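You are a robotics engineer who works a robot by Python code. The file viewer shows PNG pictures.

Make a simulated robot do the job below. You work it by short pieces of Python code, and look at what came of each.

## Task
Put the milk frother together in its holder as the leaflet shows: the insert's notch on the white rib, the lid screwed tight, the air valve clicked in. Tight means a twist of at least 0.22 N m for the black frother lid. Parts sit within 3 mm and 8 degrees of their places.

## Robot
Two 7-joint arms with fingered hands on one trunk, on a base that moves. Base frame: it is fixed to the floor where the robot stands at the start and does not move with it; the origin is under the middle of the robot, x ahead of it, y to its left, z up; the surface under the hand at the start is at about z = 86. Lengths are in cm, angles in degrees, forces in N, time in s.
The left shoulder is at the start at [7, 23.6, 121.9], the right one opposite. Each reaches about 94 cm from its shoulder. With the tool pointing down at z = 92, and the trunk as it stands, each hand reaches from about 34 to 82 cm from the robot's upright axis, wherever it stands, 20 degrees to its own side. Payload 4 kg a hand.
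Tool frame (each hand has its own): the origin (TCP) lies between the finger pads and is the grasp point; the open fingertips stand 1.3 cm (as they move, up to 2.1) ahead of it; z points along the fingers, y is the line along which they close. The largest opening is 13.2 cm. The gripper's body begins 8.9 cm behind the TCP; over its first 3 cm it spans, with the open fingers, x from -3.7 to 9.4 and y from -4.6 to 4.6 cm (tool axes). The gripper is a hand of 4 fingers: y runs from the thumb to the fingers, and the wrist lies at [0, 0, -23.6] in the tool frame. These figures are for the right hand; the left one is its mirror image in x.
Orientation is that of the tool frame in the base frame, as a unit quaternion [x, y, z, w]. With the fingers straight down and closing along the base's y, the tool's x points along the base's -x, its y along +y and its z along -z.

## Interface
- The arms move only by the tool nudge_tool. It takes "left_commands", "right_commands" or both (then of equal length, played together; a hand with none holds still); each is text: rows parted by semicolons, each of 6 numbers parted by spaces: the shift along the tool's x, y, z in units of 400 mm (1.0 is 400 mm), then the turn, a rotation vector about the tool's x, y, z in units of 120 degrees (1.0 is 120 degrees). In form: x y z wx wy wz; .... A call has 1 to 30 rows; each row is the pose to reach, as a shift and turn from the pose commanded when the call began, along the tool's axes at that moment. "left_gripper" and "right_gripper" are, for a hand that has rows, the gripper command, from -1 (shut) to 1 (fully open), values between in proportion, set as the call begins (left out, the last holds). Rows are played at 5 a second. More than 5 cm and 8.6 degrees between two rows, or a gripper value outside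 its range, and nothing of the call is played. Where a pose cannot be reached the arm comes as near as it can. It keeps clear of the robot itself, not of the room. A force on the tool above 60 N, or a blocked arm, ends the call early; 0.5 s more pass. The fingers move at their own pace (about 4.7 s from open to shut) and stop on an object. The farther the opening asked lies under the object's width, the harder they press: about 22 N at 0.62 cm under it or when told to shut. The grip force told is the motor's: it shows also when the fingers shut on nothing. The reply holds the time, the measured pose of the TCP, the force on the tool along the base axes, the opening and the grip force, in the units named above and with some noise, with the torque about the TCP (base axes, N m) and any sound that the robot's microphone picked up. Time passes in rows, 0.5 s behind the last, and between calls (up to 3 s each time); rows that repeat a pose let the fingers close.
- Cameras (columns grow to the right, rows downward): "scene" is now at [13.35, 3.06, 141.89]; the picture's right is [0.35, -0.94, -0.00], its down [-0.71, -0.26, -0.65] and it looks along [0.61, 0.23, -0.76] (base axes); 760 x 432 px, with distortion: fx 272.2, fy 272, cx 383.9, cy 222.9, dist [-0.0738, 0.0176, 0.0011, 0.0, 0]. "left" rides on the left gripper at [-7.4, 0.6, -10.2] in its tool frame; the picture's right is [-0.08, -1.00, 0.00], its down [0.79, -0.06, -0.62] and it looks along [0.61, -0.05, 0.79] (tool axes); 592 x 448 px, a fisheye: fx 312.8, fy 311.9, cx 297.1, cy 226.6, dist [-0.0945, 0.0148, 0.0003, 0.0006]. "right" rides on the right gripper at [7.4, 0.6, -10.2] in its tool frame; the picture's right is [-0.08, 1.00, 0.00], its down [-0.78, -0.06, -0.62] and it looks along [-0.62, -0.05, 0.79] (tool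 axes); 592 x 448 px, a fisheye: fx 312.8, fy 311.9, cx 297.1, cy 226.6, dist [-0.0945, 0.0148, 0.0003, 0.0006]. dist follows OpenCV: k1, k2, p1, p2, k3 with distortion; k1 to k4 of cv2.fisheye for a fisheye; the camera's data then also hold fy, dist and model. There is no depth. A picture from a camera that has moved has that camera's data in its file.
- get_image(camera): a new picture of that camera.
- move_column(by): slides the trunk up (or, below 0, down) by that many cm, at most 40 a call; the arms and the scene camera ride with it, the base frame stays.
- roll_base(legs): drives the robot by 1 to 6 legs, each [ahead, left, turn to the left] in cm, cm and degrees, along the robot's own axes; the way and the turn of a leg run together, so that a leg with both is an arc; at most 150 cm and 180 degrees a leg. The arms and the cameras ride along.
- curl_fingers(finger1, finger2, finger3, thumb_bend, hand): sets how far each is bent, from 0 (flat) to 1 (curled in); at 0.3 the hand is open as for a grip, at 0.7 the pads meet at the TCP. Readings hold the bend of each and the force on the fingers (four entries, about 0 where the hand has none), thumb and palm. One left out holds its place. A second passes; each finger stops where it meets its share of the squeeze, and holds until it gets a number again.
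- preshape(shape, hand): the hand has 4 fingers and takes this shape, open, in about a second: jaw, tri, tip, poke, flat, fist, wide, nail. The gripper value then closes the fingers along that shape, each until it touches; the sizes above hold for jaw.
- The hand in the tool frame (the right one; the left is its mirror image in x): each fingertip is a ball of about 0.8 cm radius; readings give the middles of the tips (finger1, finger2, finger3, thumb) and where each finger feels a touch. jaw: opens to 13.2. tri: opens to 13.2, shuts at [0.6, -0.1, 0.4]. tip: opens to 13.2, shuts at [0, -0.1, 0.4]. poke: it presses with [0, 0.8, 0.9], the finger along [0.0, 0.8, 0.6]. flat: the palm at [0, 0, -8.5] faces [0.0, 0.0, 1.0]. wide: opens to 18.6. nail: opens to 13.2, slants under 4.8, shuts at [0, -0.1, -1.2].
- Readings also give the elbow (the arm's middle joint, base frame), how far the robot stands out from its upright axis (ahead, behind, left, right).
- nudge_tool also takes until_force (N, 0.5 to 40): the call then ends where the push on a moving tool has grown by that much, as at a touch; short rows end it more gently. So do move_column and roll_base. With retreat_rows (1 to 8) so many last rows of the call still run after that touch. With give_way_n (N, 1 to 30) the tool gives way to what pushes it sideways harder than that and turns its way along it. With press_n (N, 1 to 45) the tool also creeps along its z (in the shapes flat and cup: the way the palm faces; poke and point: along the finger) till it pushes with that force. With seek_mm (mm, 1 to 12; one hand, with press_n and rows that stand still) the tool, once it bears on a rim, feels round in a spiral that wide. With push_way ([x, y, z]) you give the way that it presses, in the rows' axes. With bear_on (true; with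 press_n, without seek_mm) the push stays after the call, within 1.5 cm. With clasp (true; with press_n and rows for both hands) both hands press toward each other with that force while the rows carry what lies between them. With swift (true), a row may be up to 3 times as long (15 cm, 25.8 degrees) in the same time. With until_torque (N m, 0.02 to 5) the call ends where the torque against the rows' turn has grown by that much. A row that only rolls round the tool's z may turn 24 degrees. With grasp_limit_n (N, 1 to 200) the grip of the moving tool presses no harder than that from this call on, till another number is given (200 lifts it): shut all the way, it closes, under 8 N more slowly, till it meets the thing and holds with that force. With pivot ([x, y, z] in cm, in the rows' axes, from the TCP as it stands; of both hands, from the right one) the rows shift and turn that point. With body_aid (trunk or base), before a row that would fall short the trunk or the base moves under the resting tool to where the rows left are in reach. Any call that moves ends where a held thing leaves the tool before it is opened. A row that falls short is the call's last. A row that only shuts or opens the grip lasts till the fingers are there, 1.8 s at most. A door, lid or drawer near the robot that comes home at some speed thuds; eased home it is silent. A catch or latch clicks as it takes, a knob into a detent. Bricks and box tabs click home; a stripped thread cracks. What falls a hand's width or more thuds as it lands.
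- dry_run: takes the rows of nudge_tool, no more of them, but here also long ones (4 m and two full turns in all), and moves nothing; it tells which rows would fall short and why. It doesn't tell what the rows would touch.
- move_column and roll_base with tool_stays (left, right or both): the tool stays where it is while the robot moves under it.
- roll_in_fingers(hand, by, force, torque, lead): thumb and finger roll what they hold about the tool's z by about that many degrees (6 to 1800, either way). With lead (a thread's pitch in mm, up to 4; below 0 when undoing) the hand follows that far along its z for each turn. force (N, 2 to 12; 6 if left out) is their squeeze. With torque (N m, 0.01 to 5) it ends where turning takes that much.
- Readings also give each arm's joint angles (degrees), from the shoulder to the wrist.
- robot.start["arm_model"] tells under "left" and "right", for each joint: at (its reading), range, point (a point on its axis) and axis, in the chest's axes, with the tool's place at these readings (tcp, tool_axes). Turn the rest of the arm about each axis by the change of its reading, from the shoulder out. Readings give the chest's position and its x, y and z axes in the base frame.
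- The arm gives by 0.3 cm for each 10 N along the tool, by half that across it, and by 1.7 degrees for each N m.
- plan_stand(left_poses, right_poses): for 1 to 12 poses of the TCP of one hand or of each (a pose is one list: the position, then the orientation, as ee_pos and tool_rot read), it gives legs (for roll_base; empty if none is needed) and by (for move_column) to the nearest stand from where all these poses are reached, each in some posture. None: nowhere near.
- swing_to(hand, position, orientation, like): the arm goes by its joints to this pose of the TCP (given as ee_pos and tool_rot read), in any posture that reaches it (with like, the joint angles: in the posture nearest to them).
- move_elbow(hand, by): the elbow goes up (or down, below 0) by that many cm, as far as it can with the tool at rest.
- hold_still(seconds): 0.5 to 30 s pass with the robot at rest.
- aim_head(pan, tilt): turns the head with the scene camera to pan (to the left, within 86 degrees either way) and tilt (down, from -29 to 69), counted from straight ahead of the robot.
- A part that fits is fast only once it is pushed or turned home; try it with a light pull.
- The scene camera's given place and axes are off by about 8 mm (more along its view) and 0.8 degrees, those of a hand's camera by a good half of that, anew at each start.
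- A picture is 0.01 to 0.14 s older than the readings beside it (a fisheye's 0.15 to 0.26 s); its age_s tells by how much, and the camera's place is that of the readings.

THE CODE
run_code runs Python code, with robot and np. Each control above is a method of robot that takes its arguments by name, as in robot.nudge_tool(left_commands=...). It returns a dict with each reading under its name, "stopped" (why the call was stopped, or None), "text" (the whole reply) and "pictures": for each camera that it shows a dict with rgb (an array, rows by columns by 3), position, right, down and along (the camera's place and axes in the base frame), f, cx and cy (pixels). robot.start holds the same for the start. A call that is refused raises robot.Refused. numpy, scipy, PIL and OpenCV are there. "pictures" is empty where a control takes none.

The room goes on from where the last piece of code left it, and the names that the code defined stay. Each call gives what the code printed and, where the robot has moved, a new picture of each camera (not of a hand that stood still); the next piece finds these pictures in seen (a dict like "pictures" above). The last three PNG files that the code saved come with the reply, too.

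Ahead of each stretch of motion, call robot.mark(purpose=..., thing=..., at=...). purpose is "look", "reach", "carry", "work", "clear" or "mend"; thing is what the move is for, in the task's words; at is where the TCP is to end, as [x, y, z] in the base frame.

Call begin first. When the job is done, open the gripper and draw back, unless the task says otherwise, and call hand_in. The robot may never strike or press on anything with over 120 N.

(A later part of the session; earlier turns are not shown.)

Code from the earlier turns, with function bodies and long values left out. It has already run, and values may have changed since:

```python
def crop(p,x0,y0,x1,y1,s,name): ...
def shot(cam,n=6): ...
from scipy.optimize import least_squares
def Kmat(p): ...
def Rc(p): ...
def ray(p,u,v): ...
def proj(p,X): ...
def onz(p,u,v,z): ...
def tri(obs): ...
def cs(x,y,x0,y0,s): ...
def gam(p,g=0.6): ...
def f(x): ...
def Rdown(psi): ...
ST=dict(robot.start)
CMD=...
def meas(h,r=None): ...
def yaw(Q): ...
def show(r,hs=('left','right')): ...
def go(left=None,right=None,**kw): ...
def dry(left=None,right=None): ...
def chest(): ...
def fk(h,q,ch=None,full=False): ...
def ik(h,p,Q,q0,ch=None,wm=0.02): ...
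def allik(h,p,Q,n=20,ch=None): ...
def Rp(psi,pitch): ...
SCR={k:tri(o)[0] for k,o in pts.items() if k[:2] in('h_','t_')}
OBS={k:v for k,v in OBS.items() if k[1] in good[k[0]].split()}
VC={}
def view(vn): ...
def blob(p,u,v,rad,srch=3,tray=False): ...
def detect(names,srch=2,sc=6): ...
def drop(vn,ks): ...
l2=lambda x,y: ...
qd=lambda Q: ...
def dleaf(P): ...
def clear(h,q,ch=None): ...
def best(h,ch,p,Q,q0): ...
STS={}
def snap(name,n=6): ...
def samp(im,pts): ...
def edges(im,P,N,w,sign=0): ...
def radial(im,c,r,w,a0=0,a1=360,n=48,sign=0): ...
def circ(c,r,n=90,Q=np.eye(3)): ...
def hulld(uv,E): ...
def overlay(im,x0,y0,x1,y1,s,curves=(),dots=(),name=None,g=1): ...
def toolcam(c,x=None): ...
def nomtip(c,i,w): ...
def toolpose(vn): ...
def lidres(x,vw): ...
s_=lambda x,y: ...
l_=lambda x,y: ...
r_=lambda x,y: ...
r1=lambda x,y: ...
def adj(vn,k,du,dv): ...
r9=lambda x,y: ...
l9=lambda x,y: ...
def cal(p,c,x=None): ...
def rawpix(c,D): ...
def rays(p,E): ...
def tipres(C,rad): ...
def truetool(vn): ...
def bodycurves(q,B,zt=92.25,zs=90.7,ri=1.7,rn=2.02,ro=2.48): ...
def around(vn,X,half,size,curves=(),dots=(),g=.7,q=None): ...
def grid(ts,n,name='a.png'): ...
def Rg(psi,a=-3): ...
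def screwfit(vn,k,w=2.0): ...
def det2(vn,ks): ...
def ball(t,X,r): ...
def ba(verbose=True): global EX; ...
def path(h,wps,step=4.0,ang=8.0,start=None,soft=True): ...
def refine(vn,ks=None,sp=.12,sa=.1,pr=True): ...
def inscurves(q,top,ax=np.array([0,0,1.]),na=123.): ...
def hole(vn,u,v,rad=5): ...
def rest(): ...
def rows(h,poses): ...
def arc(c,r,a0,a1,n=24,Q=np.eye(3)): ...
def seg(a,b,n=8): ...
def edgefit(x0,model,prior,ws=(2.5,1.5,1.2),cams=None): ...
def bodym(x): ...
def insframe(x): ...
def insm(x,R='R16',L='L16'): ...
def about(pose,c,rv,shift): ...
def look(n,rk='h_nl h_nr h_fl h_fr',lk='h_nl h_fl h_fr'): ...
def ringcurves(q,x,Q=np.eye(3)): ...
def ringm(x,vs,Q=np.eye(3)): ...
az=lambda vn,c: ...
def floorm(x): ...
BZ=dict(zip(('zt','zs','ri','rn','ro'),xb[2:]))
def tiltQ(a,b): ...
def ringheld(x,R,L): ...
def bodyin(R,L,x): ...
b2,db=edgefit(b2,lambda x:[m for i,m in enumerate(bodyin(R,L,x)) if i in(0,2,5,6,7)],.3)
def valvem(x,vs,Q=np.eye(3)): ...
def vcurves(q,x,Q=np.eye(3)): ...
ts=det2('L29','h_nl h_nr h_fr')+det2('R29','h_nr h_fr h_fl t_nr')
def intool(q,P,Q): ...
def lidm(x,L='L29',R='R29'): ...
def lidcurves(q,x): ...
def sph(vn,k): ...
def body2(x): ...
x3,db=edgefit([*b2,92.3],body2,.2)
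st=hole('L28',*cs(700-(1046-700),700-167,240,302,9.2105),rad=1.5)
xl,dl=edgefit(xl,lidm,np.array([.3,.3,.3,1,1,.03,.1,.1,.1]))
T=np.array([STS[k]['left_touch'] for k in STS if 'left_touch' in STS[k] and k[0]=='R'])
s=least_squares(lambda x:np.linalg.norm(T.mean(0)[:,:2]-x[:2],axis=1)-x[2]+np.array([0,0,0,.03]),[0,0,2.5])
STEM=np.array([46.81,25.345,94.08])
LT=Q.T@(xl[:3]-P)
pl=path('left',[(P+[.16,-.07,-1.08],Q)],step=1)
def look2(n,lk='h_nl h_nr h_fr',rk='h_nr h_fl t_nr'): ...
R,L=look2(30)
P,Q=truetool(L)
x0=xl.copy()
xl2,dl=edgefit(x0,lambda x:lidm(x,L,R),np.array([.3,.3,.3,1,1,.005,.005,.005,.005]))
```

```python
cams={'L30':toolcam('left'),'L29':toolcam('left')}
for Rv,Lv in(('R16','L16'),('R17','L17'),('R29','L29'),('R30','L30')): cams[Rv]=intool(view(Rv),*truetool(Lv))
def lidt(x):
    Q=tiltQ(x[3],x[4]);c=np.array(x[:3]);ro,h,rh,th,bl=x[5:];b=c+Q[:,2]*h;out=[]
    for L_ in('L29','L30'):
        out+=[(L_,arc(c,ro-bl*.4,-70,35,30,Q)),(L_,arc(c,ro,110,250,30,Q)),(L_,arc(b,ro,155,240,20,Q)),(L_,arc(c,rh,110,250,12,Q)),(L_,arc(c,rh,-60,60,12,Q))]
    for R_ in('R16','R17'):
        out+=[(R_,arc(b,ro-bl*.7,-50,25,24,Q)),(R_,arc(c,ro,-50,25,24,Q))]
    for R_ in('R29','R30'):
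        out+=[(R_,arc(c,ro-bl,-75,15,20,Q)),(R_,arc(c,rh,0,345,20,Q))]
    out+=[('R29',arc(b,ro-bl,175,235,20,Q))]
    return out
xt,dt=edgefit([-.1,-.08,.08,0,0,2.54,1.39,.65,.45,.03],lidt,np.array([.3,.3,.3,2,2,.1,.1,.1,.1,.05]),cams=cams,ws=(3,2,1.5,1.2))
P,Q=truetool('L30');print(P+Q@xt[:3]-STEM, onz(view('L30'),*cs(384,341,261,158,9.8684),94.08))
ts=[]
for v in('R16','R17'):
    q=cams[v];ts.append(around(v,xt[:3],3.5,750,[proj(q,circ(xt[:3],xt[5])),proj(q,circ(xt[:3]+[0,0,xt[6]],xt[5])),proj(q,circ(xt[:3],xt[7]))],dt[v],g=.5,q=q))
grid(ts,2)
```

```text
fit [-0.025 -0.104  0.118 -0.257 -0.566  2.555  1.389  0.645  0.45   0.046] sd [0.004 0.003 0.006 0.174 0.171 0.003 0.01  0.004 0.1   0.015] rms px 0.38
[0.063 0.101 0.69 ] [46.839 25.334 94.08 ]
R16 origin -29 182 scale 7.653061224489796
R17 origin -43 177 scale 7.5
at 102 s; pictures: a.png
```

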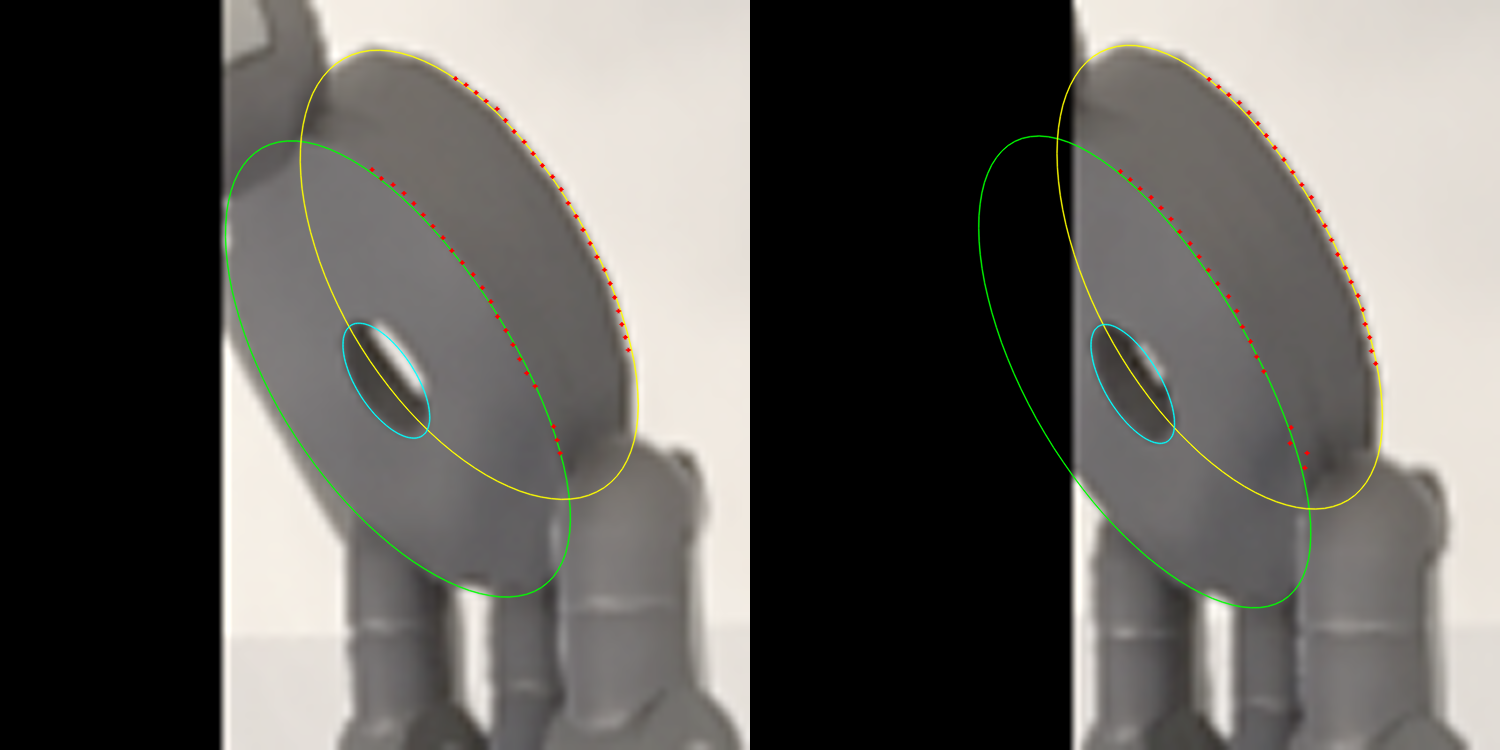

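```python
LT=xt[:3].copy()
CMD['left']=(P,CMD['left'][1]);P,Q=CMD['left'];PL30=(P+[-.04,-.11,0],Q.copy());z30=ST['left_ee_pos'][2]
dz=np.cumsum([.03,.08,.1,.1,.12,.15,.2,.2,.15,.15,.12,.12,.1,.1,.1,.1,.1])
r=go(left=[(PL30[0]+[0,0,-d],Q) for d in dz],until_force=3);print(dz,z30-r['left_ee_pos'][2])
rest();print(ST['left_mean force'] if 'left_mean force' in ST else '',ST['left_ft_force'])
R,L=look2(31)
P,Q=truetool(L);x0=xl2.copy();x0[:3]=P+Q@LT
xl2,dl=edgefit(x0,lambda x:lidm(x,L,R),np.array([.3,.3,.3,1,1,.005,.005,.005,.005]));print(x0[:3],xl2[:3]-STEM)
grid([around(L,xl2[:3],4,750,lidcurves(view(L),xl2)[2:]+[proj(view(L),circ(STEM,.6)),proj(view(L),circ(STEM,.2))],g=.5),around(R,np.array([*b2,92.5]),4.2,750,lidcurves(view(R),xl2),g=.6)[::-1,::-1]],2)
```

```text
t 105.2 stopped: stopped in row 12 (left hand): the force on the tool changed by as much as was asked; the commanded pose now lies on the row's line, as far along as the tool got
left pos [47.01 25.3  93.64] yaw -115.2 z [-0.002  0.003 -1.   ] F [0.8, 0.4, 0.2] T [-0.01, -0.01, -0.03] w 3.96 g 13.7 
   ff [5.8, 4.0, 4.7, 0.0, 13.0, 0.0] tips [[-2.35, 2.02, 0.44], [-0.05, 2.94, 0.53], [2.29, 2.06, 0.47], [0.06, -3.28, 0.24]] J [95.3, 13.7, -112.6, 100.5, -68.2, 1.1, 150.8]
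   left_touch : [[-1.95, 1.65, 0.52], [0.0, 2.42, 0.55], [1.76, 1.79, 0.56], [0.0, -2.6, 0.35]]
   right_touch : [None, [-0.02, 0.87, 0.45], None, [-0.13, -0.89, 0.37]]
   left joints allow a turn about the tool's z of : [340.0, -20.0]
   stopped in row 12 (left hand) : the force on the tool changed by as much as was asked; the commanded pose now lies on the row's line, as far along as the tool got
[0.03 0.11 0.21 0.31 0.43 0.58 0.78 0.98 1.13 1.28 1.4  1.52 1.62 1.72 1.82 1.92 2.02] 1.0900000000000034
[-0.28, -0.01, 0.94] [-0.2, -0.6, 1.4]
R31 corr [-0.017  0.059  0.079  0.002 -0.039  0.044] res [-0.22 -0.06  0.09  0.03  0.06  0.03] tool [47.455  4.954 98.155] read [47.441  4.857 98.182]
L31 corr [-0.026 -0.016 -0.014 -0.037 -0.004  0.074] res [ 0.03  1.21 -0.3  -0.03  0.2  -0.29] tool [46.961 25.322 93.66 ] read [46.943 25.345 93.655]
fit [46.858 25.336 93.519  0.271  0.038  2.539  1.394  0.632  0.46 ] sd [0.005 0.009 0.013 0.215 0.245 0.004 0.006 0.006 0.008] rms px 0.39
[46.856 25.344 93.542] [ 0.048 -0.009 -0.561]
L31 origin 195 99 scale 3.605769230769231
R31 origin 238 305 scale 8.720930232558139
at 106 s; pictures: scene, left, d.png, a.png
```

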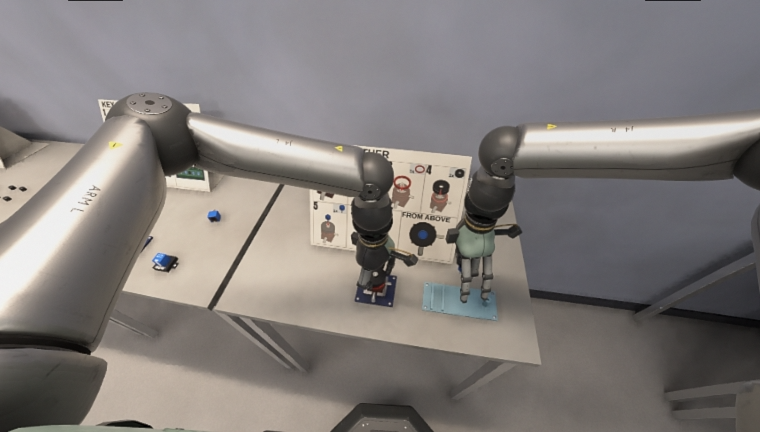

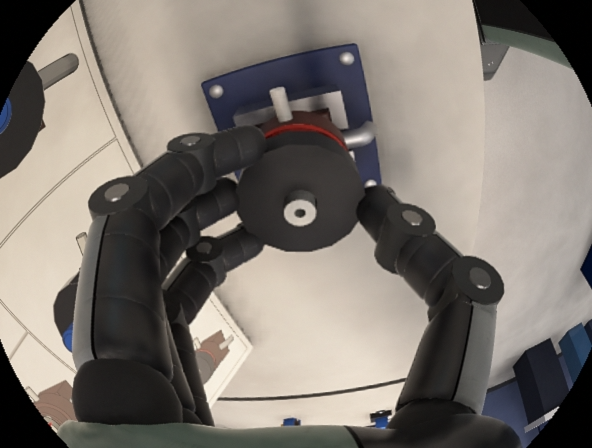

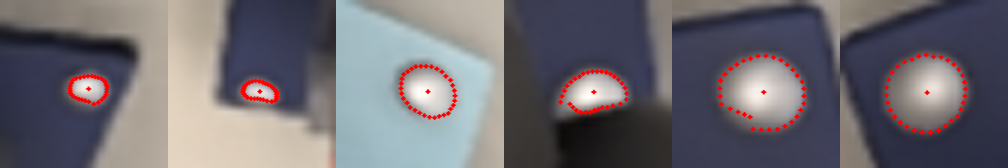

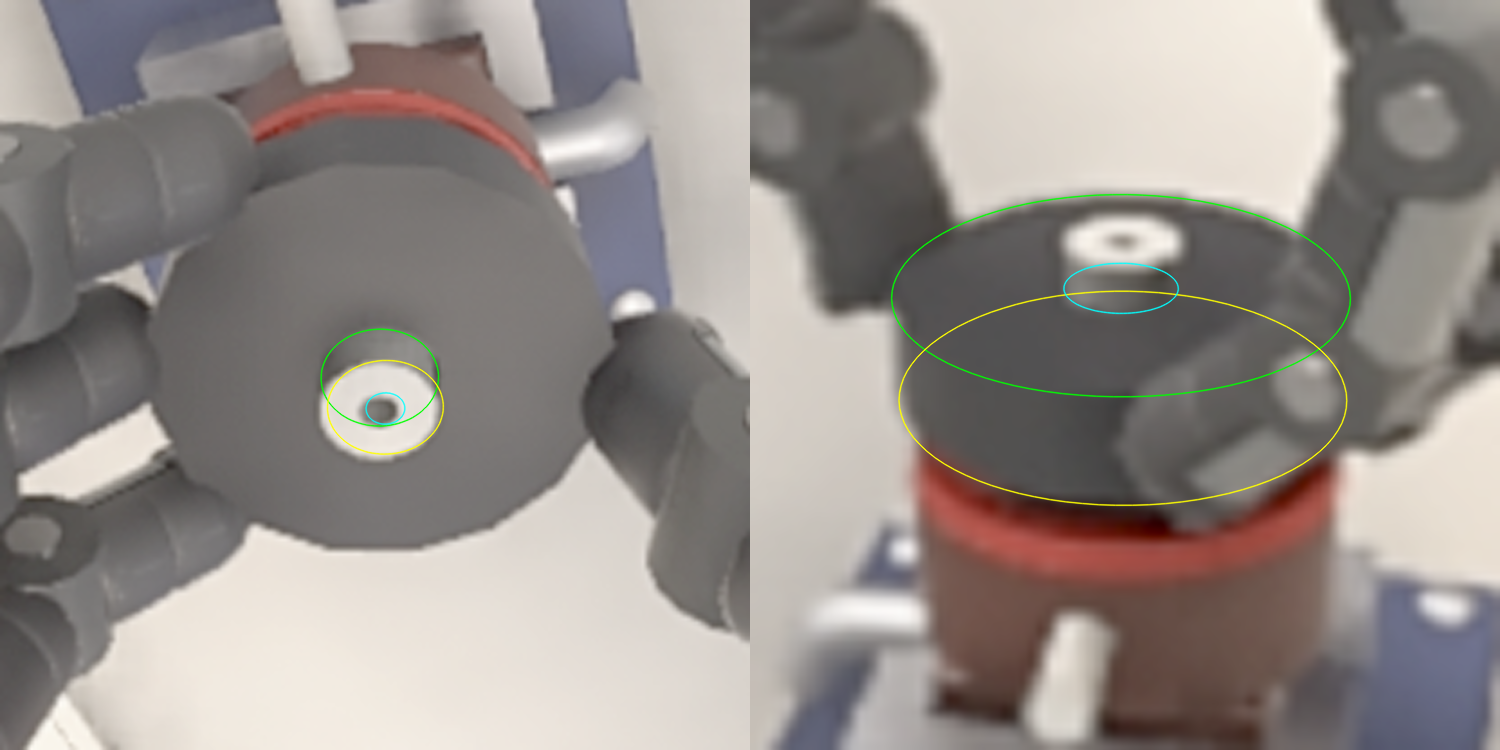

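```python
robot.mark(purpose="work",thing="black frother lid",at=[46.85,25.35,93.0])
def screw(steps,**kw):
    a=np.cumsum(steps);r=robot.nudge_tool(left_commands='; '.join('0 0 0 0 0 %.5f'%(t/120) for t in a),pivot=[-.025,-.095,.5],**kw);ST.update(r);show(r,['left']);CMD['left']=meas('left');return r
r=screw([2,4,6]+[8.2]*18+[5,2,.3],press_n=5,until_torque=0.14)
def lidlook(n):
    R,L='R%d'%n,'L%d'%n;snap(R);snap(L);VC[R]=VC['R31'].copy();VC[L]=np.zeros(6);det2(R,'h_nr t_nr');refine(R)
    grid([around(L,xl2[:3],4,750,g=.5),around(R,np.array([*b2,92.5]),4.2,750,lidcurves(view(R),xl2),g=.6)[::-1,::-1]],2)
    c=hole(L,*proj(view(L),STEM)[0],rad=4.5);t=toolcam('left');d=ray(t,*c);s=(LT[0]-t['position'][0])/d[0];X=t['position']+s*d;print('stem top in tool',X,'over lid',LT[2]-X[2])
lidlook(32)
```

```text
t 110.8 stopped: None
left pos [46.71 25.29 93.58] yaw 78.1 z [-0.002 -0.004 -1.   ] F [-1.0, 0.6, 3.6] T [-0.02, 0.04, 0.03] w 3.96 g 13.5 
   ff [6.5, 4.7, 5.6, 0.0, 13.5, 0.0] tips [[-2.35, 2.02, 0.44], [-0.05, 2.94, 0.53], [2.29, 2.06, 0.47], [-0.03, -3.22, 0.3]] J [107.9, 6.5, -130.2, 103.3, -49.3, 9.2, -8.1]
   left_touch : [[-1.88, 1.74, 0.49], [-0.02, 2.45, 0.5], [1.77, 1.74, 0.49], [0.02, -2.64, 0.31]]
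   right_touch : [None, [-0.02, 0.81, 0.53], None, [-0.08, -0.91, 0.32]]
   left joints allow a turn about the tool's z of : [170.0, -190.0]
R32 corr [-0.021  0.05   0.083  0.006 -0.056  0.076] res [-0.1  -0.04  0.06  0.05] tool [47.442  4.959 98.155] read [47.421  4.867 98.191]
L32 origin 191 99 scale 3.5377358490566038
R32 origin 238 305 scale 8.720930232558139
stem top in tool [-0.025 -0.059 -0.546] over lid 0.6639964383090775
at 111 s; pictures: scene, left, a.png
```

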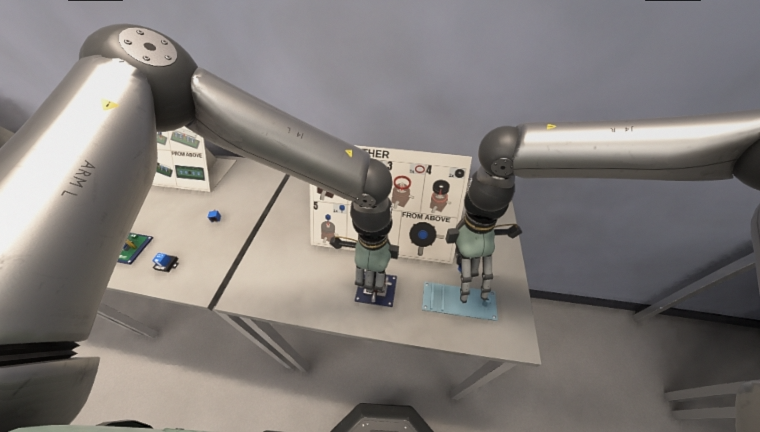

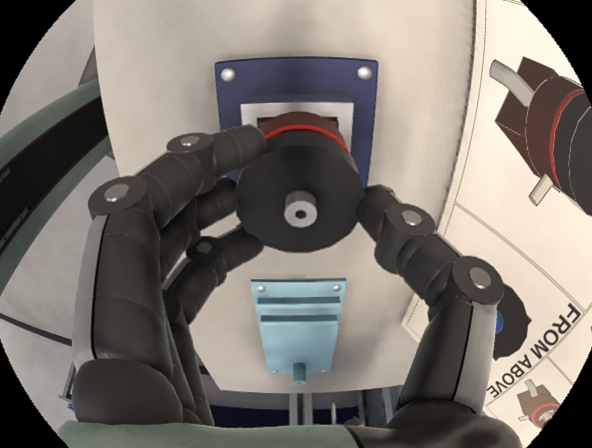

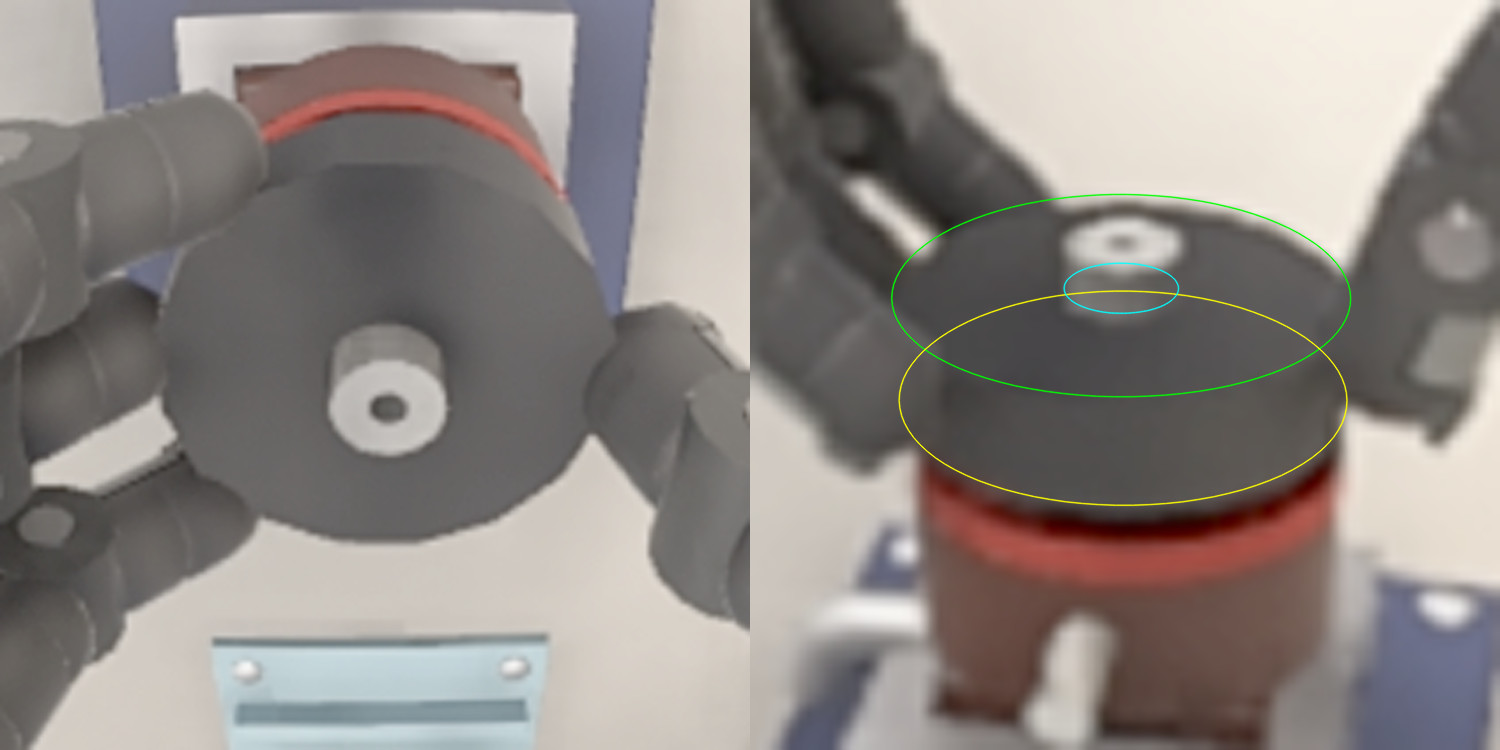

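```python
def overlid(L,c0=(300,213)):
    c=hole(L,*c0,rad=4.5);t=toolcam('left');d=ray(t,*c);s=(LT[0]-t['position'][0])/d[0];X=t['position']+s*d;print(L,c,'stem top in tool',X,'over lid',LT[2]-X[2])
overlid('L31')
r=screw([3,6]+[8.3]*18+[5,1.5,.2],press_n=5,until_torque=0.14)
lidlook(33)
```

```text
L31 [299.658 212.798] stem top in tool [-0.025 -0.083 -0.463] over lid 0.5810056033115552
t 115.6 stopped: None
left pos [46.77 25.24 93.31] yaw -86.8 z [ 0.003  0.    -1.   ] F [-0.9, 1.1, 5.4] T [0.01, -0.01, 0.04] w 3.98 g 14.3 
   ff [5.6, 4.1, 5.7, 0.0, 14.8, 0.1] tips [[-2.35, 2.02, 0.44], [-0.05, 2.94, 0.53], [2.29, 2.06, 0.47], [-0.03, -3.22, 0.3]] J [119.1, -6.1, -147.5, 105.1, -26.4, 15.3, -162.4]
   left_touch : [[-1.94, 1.68, 0.54], [0.02, 2.39, 0.49], [1.84, 1.84, 0.53], [-0.01, -2.6, 0.29]]
   right_touch : [None, [0.0, 0.96, 0.55], None, [-0.08, -0.88, 0.45]]
   left joints allow a turn about the tool's z of : [0.0, -360.0]
R33 corr [-0.017  0.054  0.077  0.005 -0.055  0.079] res [-0.11 -0.04  0.06  0.05] tool [47.439  4.94  98.164] read [47.423  4.849 98.193]
L33 origin 188 106 scale 3.5714285714285716
R33 origin 238 305 scale 8.720930232558139
stem top in tool [-0.025  0.074 -0.868] over lid 0.985804982000682
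at 116 s; pictures: scene, left, a.png
```

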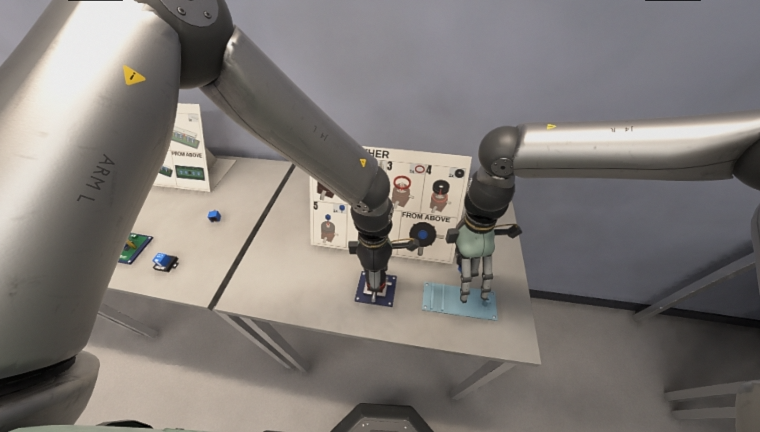

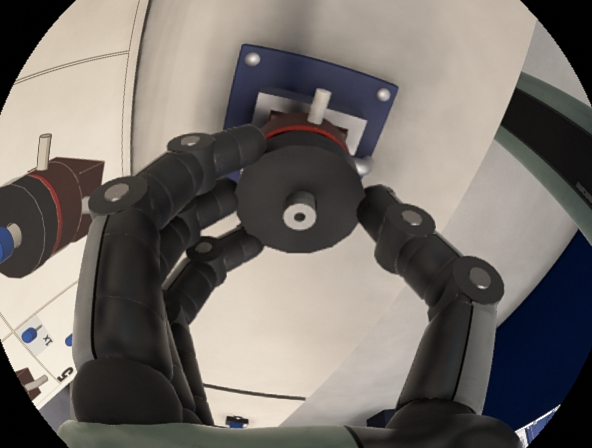

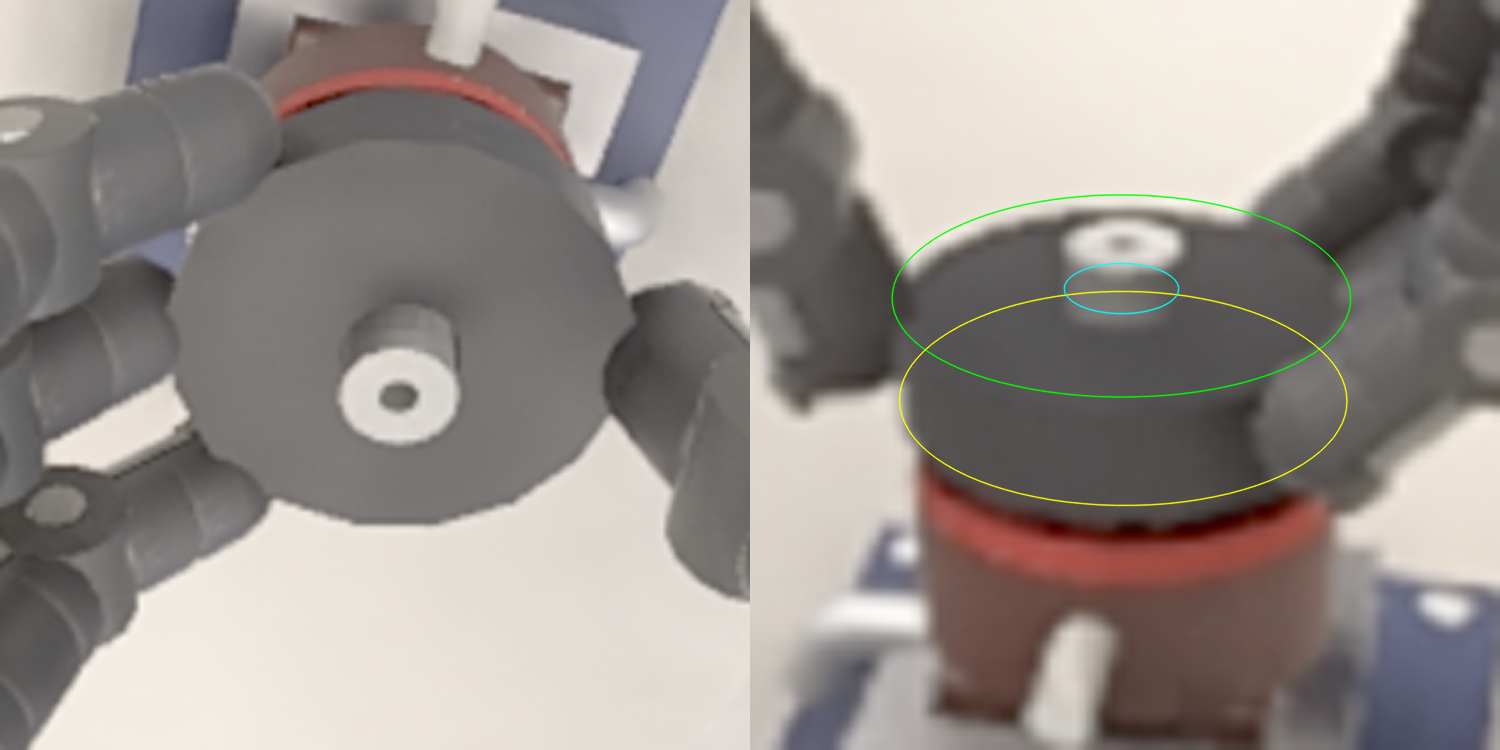

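```python
def rewind(total,dz=0.1):
    n=int(np.ceil((total-52)/23));st=[0,0,0,8,16]+[(total-52)/n]*n+[16,8,3,1];a=np.cumsum(st)
    r=robot.nudge_tool(left_commands='; '.join('0 0 %.5f 0 0 %.5f'%((dz/40 if i>=2 else 0),-t/120) for i,t in enumerate(a)),left_gripper=0.0);ST.update(r);show(r,['left']);return r
r=rewind(335)
if not r['stopped']:
    r=robot.nudge_tool(left_commands='0 0 0 0 0 0; 0 0 0 0 0 0',left_gripper=-1,grasp_limit_n=18);ST.update(r);show(r,['left']);CMD['left']=meas('left')
lidlook(34)
```

```text
t 122.3 stopped: None
left pos [46.86 25.3  93.03] yaw -112.0 z [-0.005  0.004 -1.   ] F [0.6, -0.1, 0.3] T [0.02, -0.01, 0.03] w 6.68 g 0.1 
   ff [0.0, 0.1, 0.1, 0.1, 0.0, 0.0] tips [[-2.35, 4.1, 0.48], [-0.03, 4.08, 0.53], [2.32, 4.06, 0.45], [0.01, -4.26, 0.36]] J [90.7, 14.8, -107.7, 98.8, -72.7, -2.0, 151.7]
   right_touch : [None, [-0.01, 0.91, 0.43], None, [-0.09, -0.86, 0.4]]
   left joints allow a turn about the tool's z of : [340.0, -20.0]
t 124.8 stopped: None
left pos [46.85 25.3  93.01] yaw -112.2 z [-0.007  0.003 -1.   ] F [-0.4, 0.2, 0.7] T [0.01, -0.05, 0.03] w 3.9 g 18.1 
   ff [7.1, 5.0, 5.1, 0.0, 17.7, 0.1] tips [[-2.31, 2.06, 0.49], [0.02, 2.98, 0.52], [2.23, 1.8, 0.52], [-0.04, -3.25, 0.3]] J [90.6, 14.8, -107.7, 98.8, -72.7, -2.0, 151.6]
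   left_mean force : [0.04, -0.22, -0.15]
   left_touch : [[-1.99, 1.62, 0.5], [0.07, 2.39, 0.49], [1.81, 1.53, 0.53], [-0.1, -2.58, 0.23]]
   right_mean force : [-0.03, 0.0, -0.11]
   right_touch : [None, [-0.09, 0.89, 0.53], None, [-0.12, -0.87, 0.38]]
   left joints allow a turn about the tool's z of : [340.0, -20.0]
R34 corr [-0.011  0.051  0.082  0.005 -0.051  0.076] res [-0.1  -0.04  0.06  0.05] tool [47.458  4.959 98.148] read [47.45   4.868 98.183]
L34 origin 186 105 scale 3.409090909090909
R34 origin 238 305 scale 8.720930232558139
stem top in tool [-0.025 -0.101 -1.042] over lid 1.1598176667688063
at 125 s; pictures: scene, left, a.png
```

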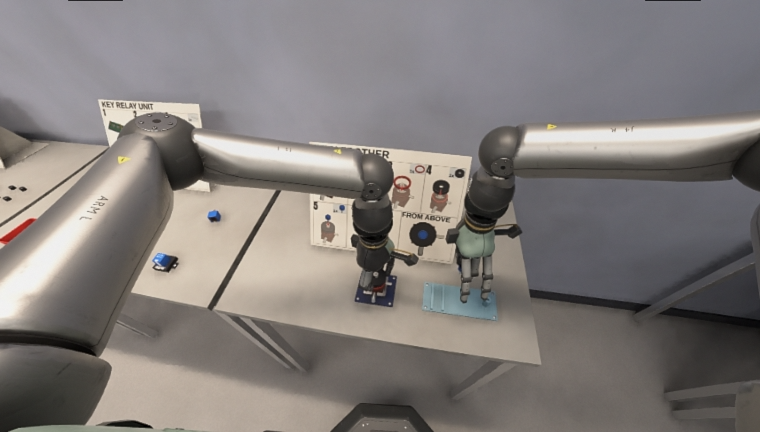

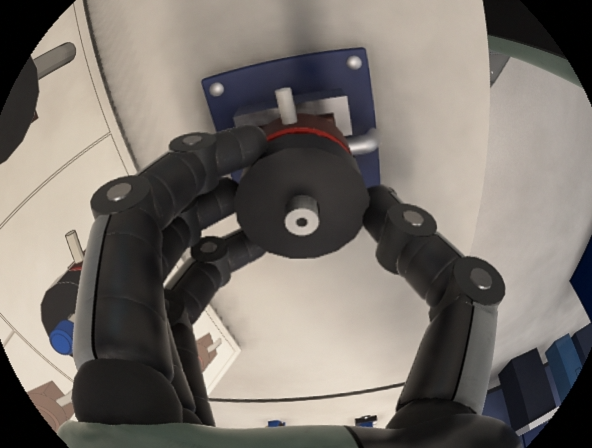

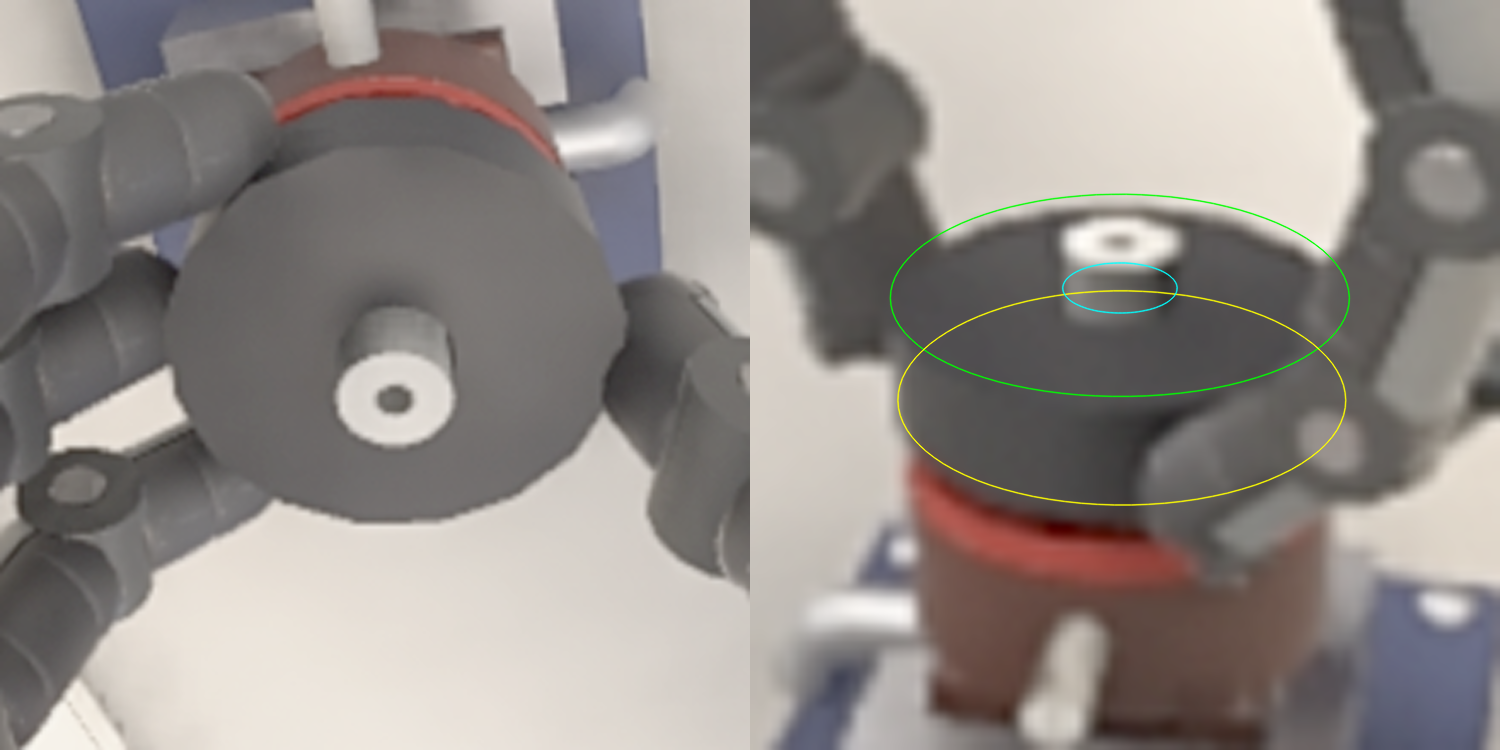

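```python
def screw(steps,**kw):
    a=np.cumsum(steps);r=robot.nudge_tool(left_commands='; '.join('0 0 0 0 0 %.5f'%(t/120) for t in a),pivot=PIV,**kw);ST.update(r);show(r,['left']);CMD['left']=meas('left');return r
PIV=[-.04,-.1,.5]
r=screw([3,5]+[7.5]*26+[4,1],press_n=4,until_torque=0.13)
lidlook(35)
```

```text
t 131.2 stopped: None
left pos [46.73 25.45 92.81] yaw 39.9 z [-0.003 -0.003 -1.   ] F [-2.7, 0.4, 3.2] T [0.03, 0.06, 0.03] w 3.89 g 18.0 
   ff [7.2, 5.3, 6.7, 0.1, 17.2, 0.0] tips [[-2.31, 2.06, 0.49], [0.02, 2.98, 0.52], [2.23, 1.8, 0.52], [-0.04, -3.25, 0.3]] J [106.7, 6.8, -129.9, 102.9, -49.8, 8.4, -47.0]
   left_touch : [[-2.0, 1.67, 0.54], [0.16, 2.33, 0.51], [1.77, 1.48, 0.45], [-0.04, -2.69, 0.36]]
   right_touch : [None, [0.02, 0.87, 0.52], None, [-0.09, -0.91, 0.4]]
   left joints allow a turn about the tool's z of : [130.0, -230.0]
R35 corr [-0.016  0.063  0.075  0.002 -0.054  0.078] res [-0.1  -0.04  0.06  0.05] tool [47.435  4.938 98.162] read [47.421  4.839 98.183]
L35 origin 188 103 scale 3.409090909090909
R35 origin 238 305 scale 8.720930232558139
stem top in tool [-0.025 -0.116 -1.105] over lid 1.2227883174842256
at 131 s; pictures: scene, left, a.png
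```

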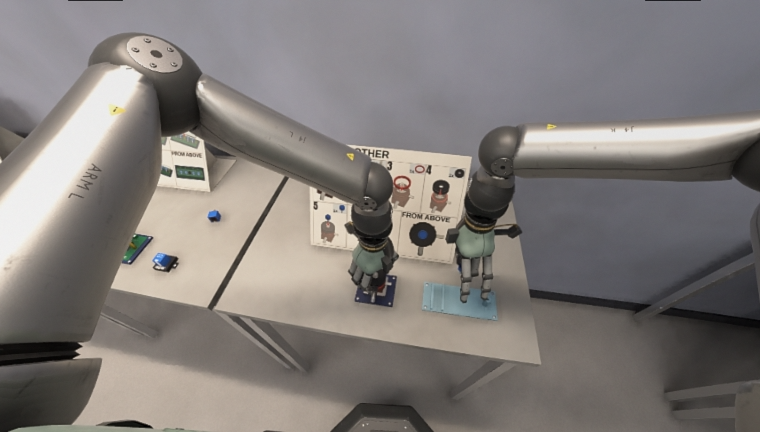

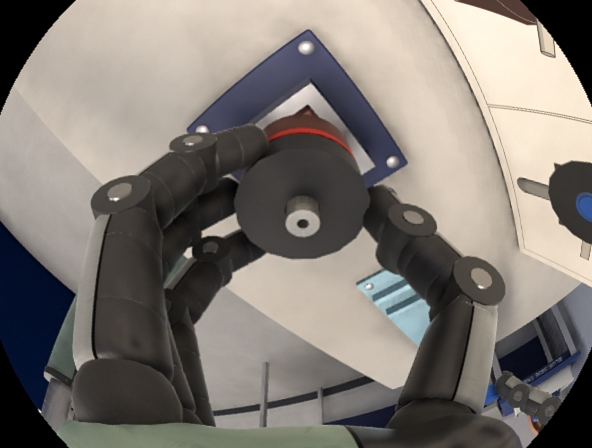

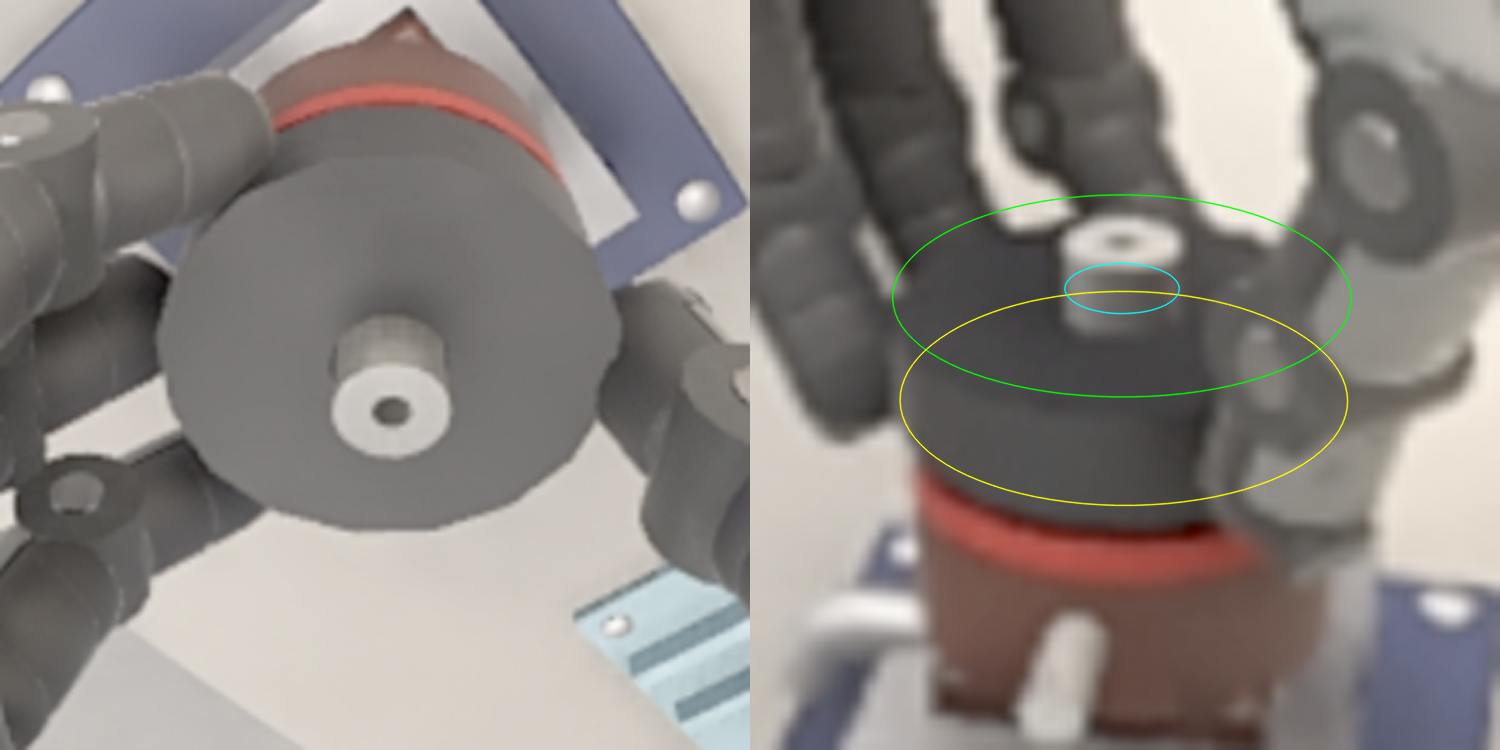

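```python
r=screw([3,6]+[7.5]*14+[5,1.5],press_n=4,until_torque=0.13)
lidlook(36)
def lidz(R,z0):
    x,d=edgefit([z0],lambda x:[(R,arc([46.85,25.35,x[0]],.63,215,325,16))],.3,ws=(2.5,1.5));return x
for R,z0 in(('R31',93.5),('R32',93.4),('R33',93.3),('R35',93.15),('R36',93.05)): lidz(R,z0)
```

```text
t 135.2 stopped: None
left pos [46.92 25.34 92.74] yaw -80.7 z [ 0.006 -0.002 -1.   ] F [-1.3, 2.3, 2.6] T [0.02, -0.02, 0.04] w 3.89 g 17.6 
   ff [6.8, 5.0, 6.4, 0.0, 18.0, 0.1] tips [[-2.31, 2.06, 0.49], [0.02, 2.98, 0.52], [2.23, 1.8, 0.52], [-0.04, -3.25, 0.3]] J [117.2, -4.5, -146.1, 104.7, -28.8, 13.9, -157.8]
   left_touch : [[-1.97, 1.62, 0.47], [0.07, 2.39, 0.52], [1.79, 1.51, 0.45], [-0.13, -2.75, 0.28]]
   right_touch : [None, [-0.03, 0.9, 0.47], None, [-0.11, -0.91, 0.47]]
   left joints allow a turn about the tool's z of : [10.0, -350.0]
R36 corr [-0.022  0.046  0.08   0.007 -0.058  0.079] res [-0.11 -0.05  0.06  0.05] tool [47.453  4.955 98.155] read [47.43   4.867 98.192]
L36 origin 184 106 scale 3.3783783783783785
R36 origin 238 305 scale 8.720930232558139
stem top in tool [-0.025 -0.096 -1.264] over lid 1.3818788230906542
fit [93.522] sd [0.016] rms px 0.19
fit [93.404] sd [0.013] rms px 0.13
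fit [93.334] sd [0.013] rms px 0.13
fit [93.225] sd [0.014] rms px 0.18
fit [93.132] sd [0.013] rms px 0.16
at 135 s; pictures: scene, left, a.png
```

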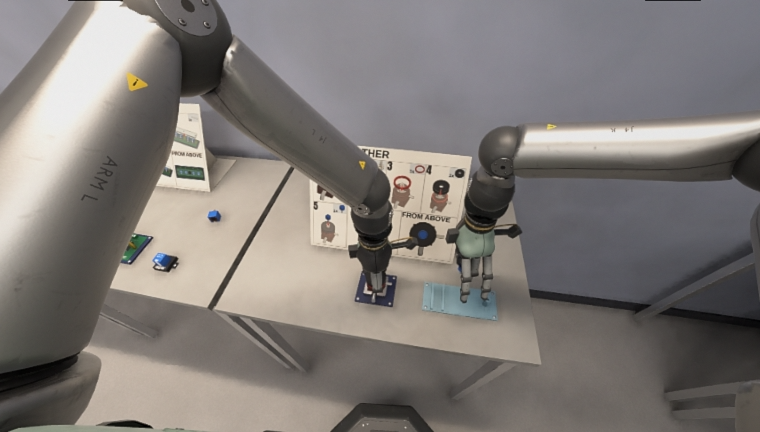

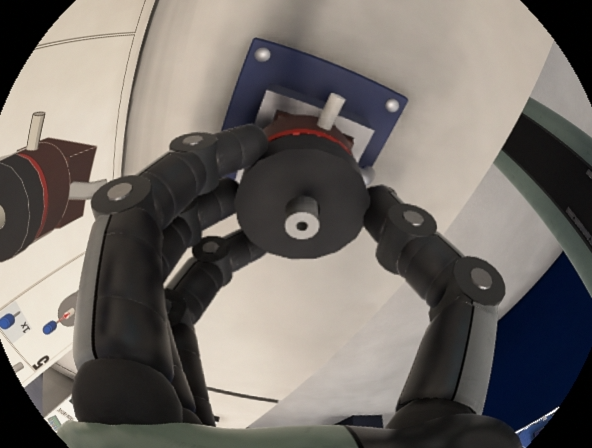

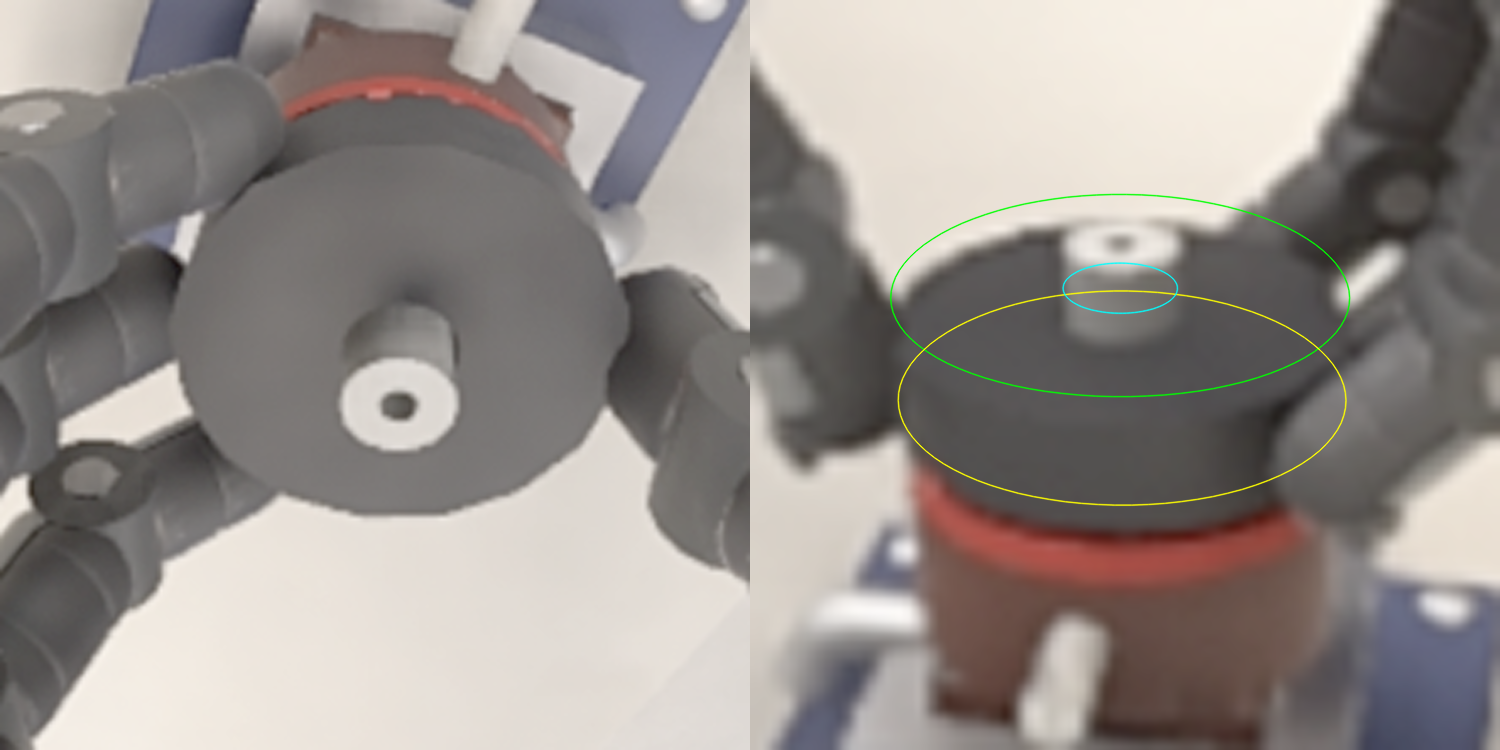

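```python
r=rewind(335,dz=-0.15)
if not r['stopped']:
    r=robot.nudge_tool(left_commands='0 0 0 0 0 0; 0 0 0 0 0 0',left_gripper=-1,grasp_limit_n=18);ST.update(r);show(r,['left']);CMD['left']=meas('left')
    if r['left_grasp_force']>14 and all(t is not None for t in r['left_touch']):
        r=screw([3,5]+[7]*26+[4,1],press_n=4,until_torque=0.13)
lidlook(37);lidz('R37',93.0)
```

```text
t 141.0 stopped: None
left pos [47.04 25.33 92.86] yaw -105.4 z [ 0.001 -0.002 -1.   ] F [0.0, -0.5, -0.2] T [-0.01, -0.01, 0.0] w 6.66 g 0.1 
   ff [0.1, 0.0, 0.0, 0.0, 0.0, 0.0] tips [[-2.24, 4.07, 0.52], [-0.05, 4.1, 0.49], [2.27, 4.14, 0.46], [0.02, -4.32, 0.28]] J [90.3, 15.1, -107.5, 99.1, -72.6, -2.6, 158.1]
   right_touch : [None, [-0.06, 0.94, 0.45], None, [-0.06, -0.94, 0.41]]
   left joints allow a turn about the tool's z of : [350.0, -10.0]
t 143.5 stopped: None
left pos [47.01 25.37 92.83] yaw -105.4 z [ 0.001 -0.002 -1.   ] F [1.7, -0.8, -0.2] T [-0.02, -0.04, -0.02] w 3.95 g 18.6 
   ff [6.2, 5.4, 4.7, 0.1, 15.5, 0.1] tips [[-2.3, 2.01, 0.48], [0.04, 2.99, 0.45], [2.26, 1.73, 0.48], [-0.02, -3.37, 0.32]] J [90.3, 15.2, -107.5, 99.3, -72.6, -2.7, 158.2]
   left_mean force : [0.1, 0.06, 0.21]
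   left_touch : [[-1.9, 1.57, 0.49], [0.07, 2.36, 0.51], [1.79, 1.37, 0.51], [-0.1, -2.72, 0.35]]
   right_mean force : [-0.16, -0.05, 0.08]
   right_touch : [None, [0.0, 0.9, 0.51], None, [-0.09, -0.9, 0.37]]
   left joints allow a turn about the tool's z of : [350.0, -10.0]
t 149.8 stopped: None
left pos [46.64 25.33 92.59] yaw 59.6 z [-0.002  0.003 -1.   ] F [-2.4, -1.0, 4.3] T [-0.02, 0.07, 0.01] w 3.94 g 17.8 
   ff [6.7, 5.9, 5.9, 0.0, 16.4, 0.1] tips [[-2.3, 2.01, 0.48], [0.04, 2.99, 0.45], [2.27, 1.7, 0.42], [-0.02, -3.37, 0.32]] J [105.1, 7.5, -127.9, 102.4, -52.3, 7.4, -28.1]
   left_touch : [[-1.98, 1.54, 0.51], [0.08, 2.37, 0.55], [1.93, 1.4, 0.6], [-0.12, -2.68, 0.24]]
   right_touch : [None, [-0.02, 0.87, 0.46], None, [-0.11, -0.95, 0.38]]
   left joints allow a turn about the tool's z of : [150.0, -210.0]
R37 corr [ 0.001  0.053  0.082  0.006 -0.048  0.082] res [-0.1  -0.05  0.06  0.05] tool [47.427  4.941 98.16 ] read [47.431  4.849 98.193]
L37 origin 190 107 scale 3.3482142857142856
R37 origin 238 305 scale 8.720930232558139
stem top in tool [-0.025 -0.21  -1.323] over lid 1.4413202780943029
fit [93.075] sd [0.014] rms px 0.27
at 150 s; pictures: scene, left, a.png
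```

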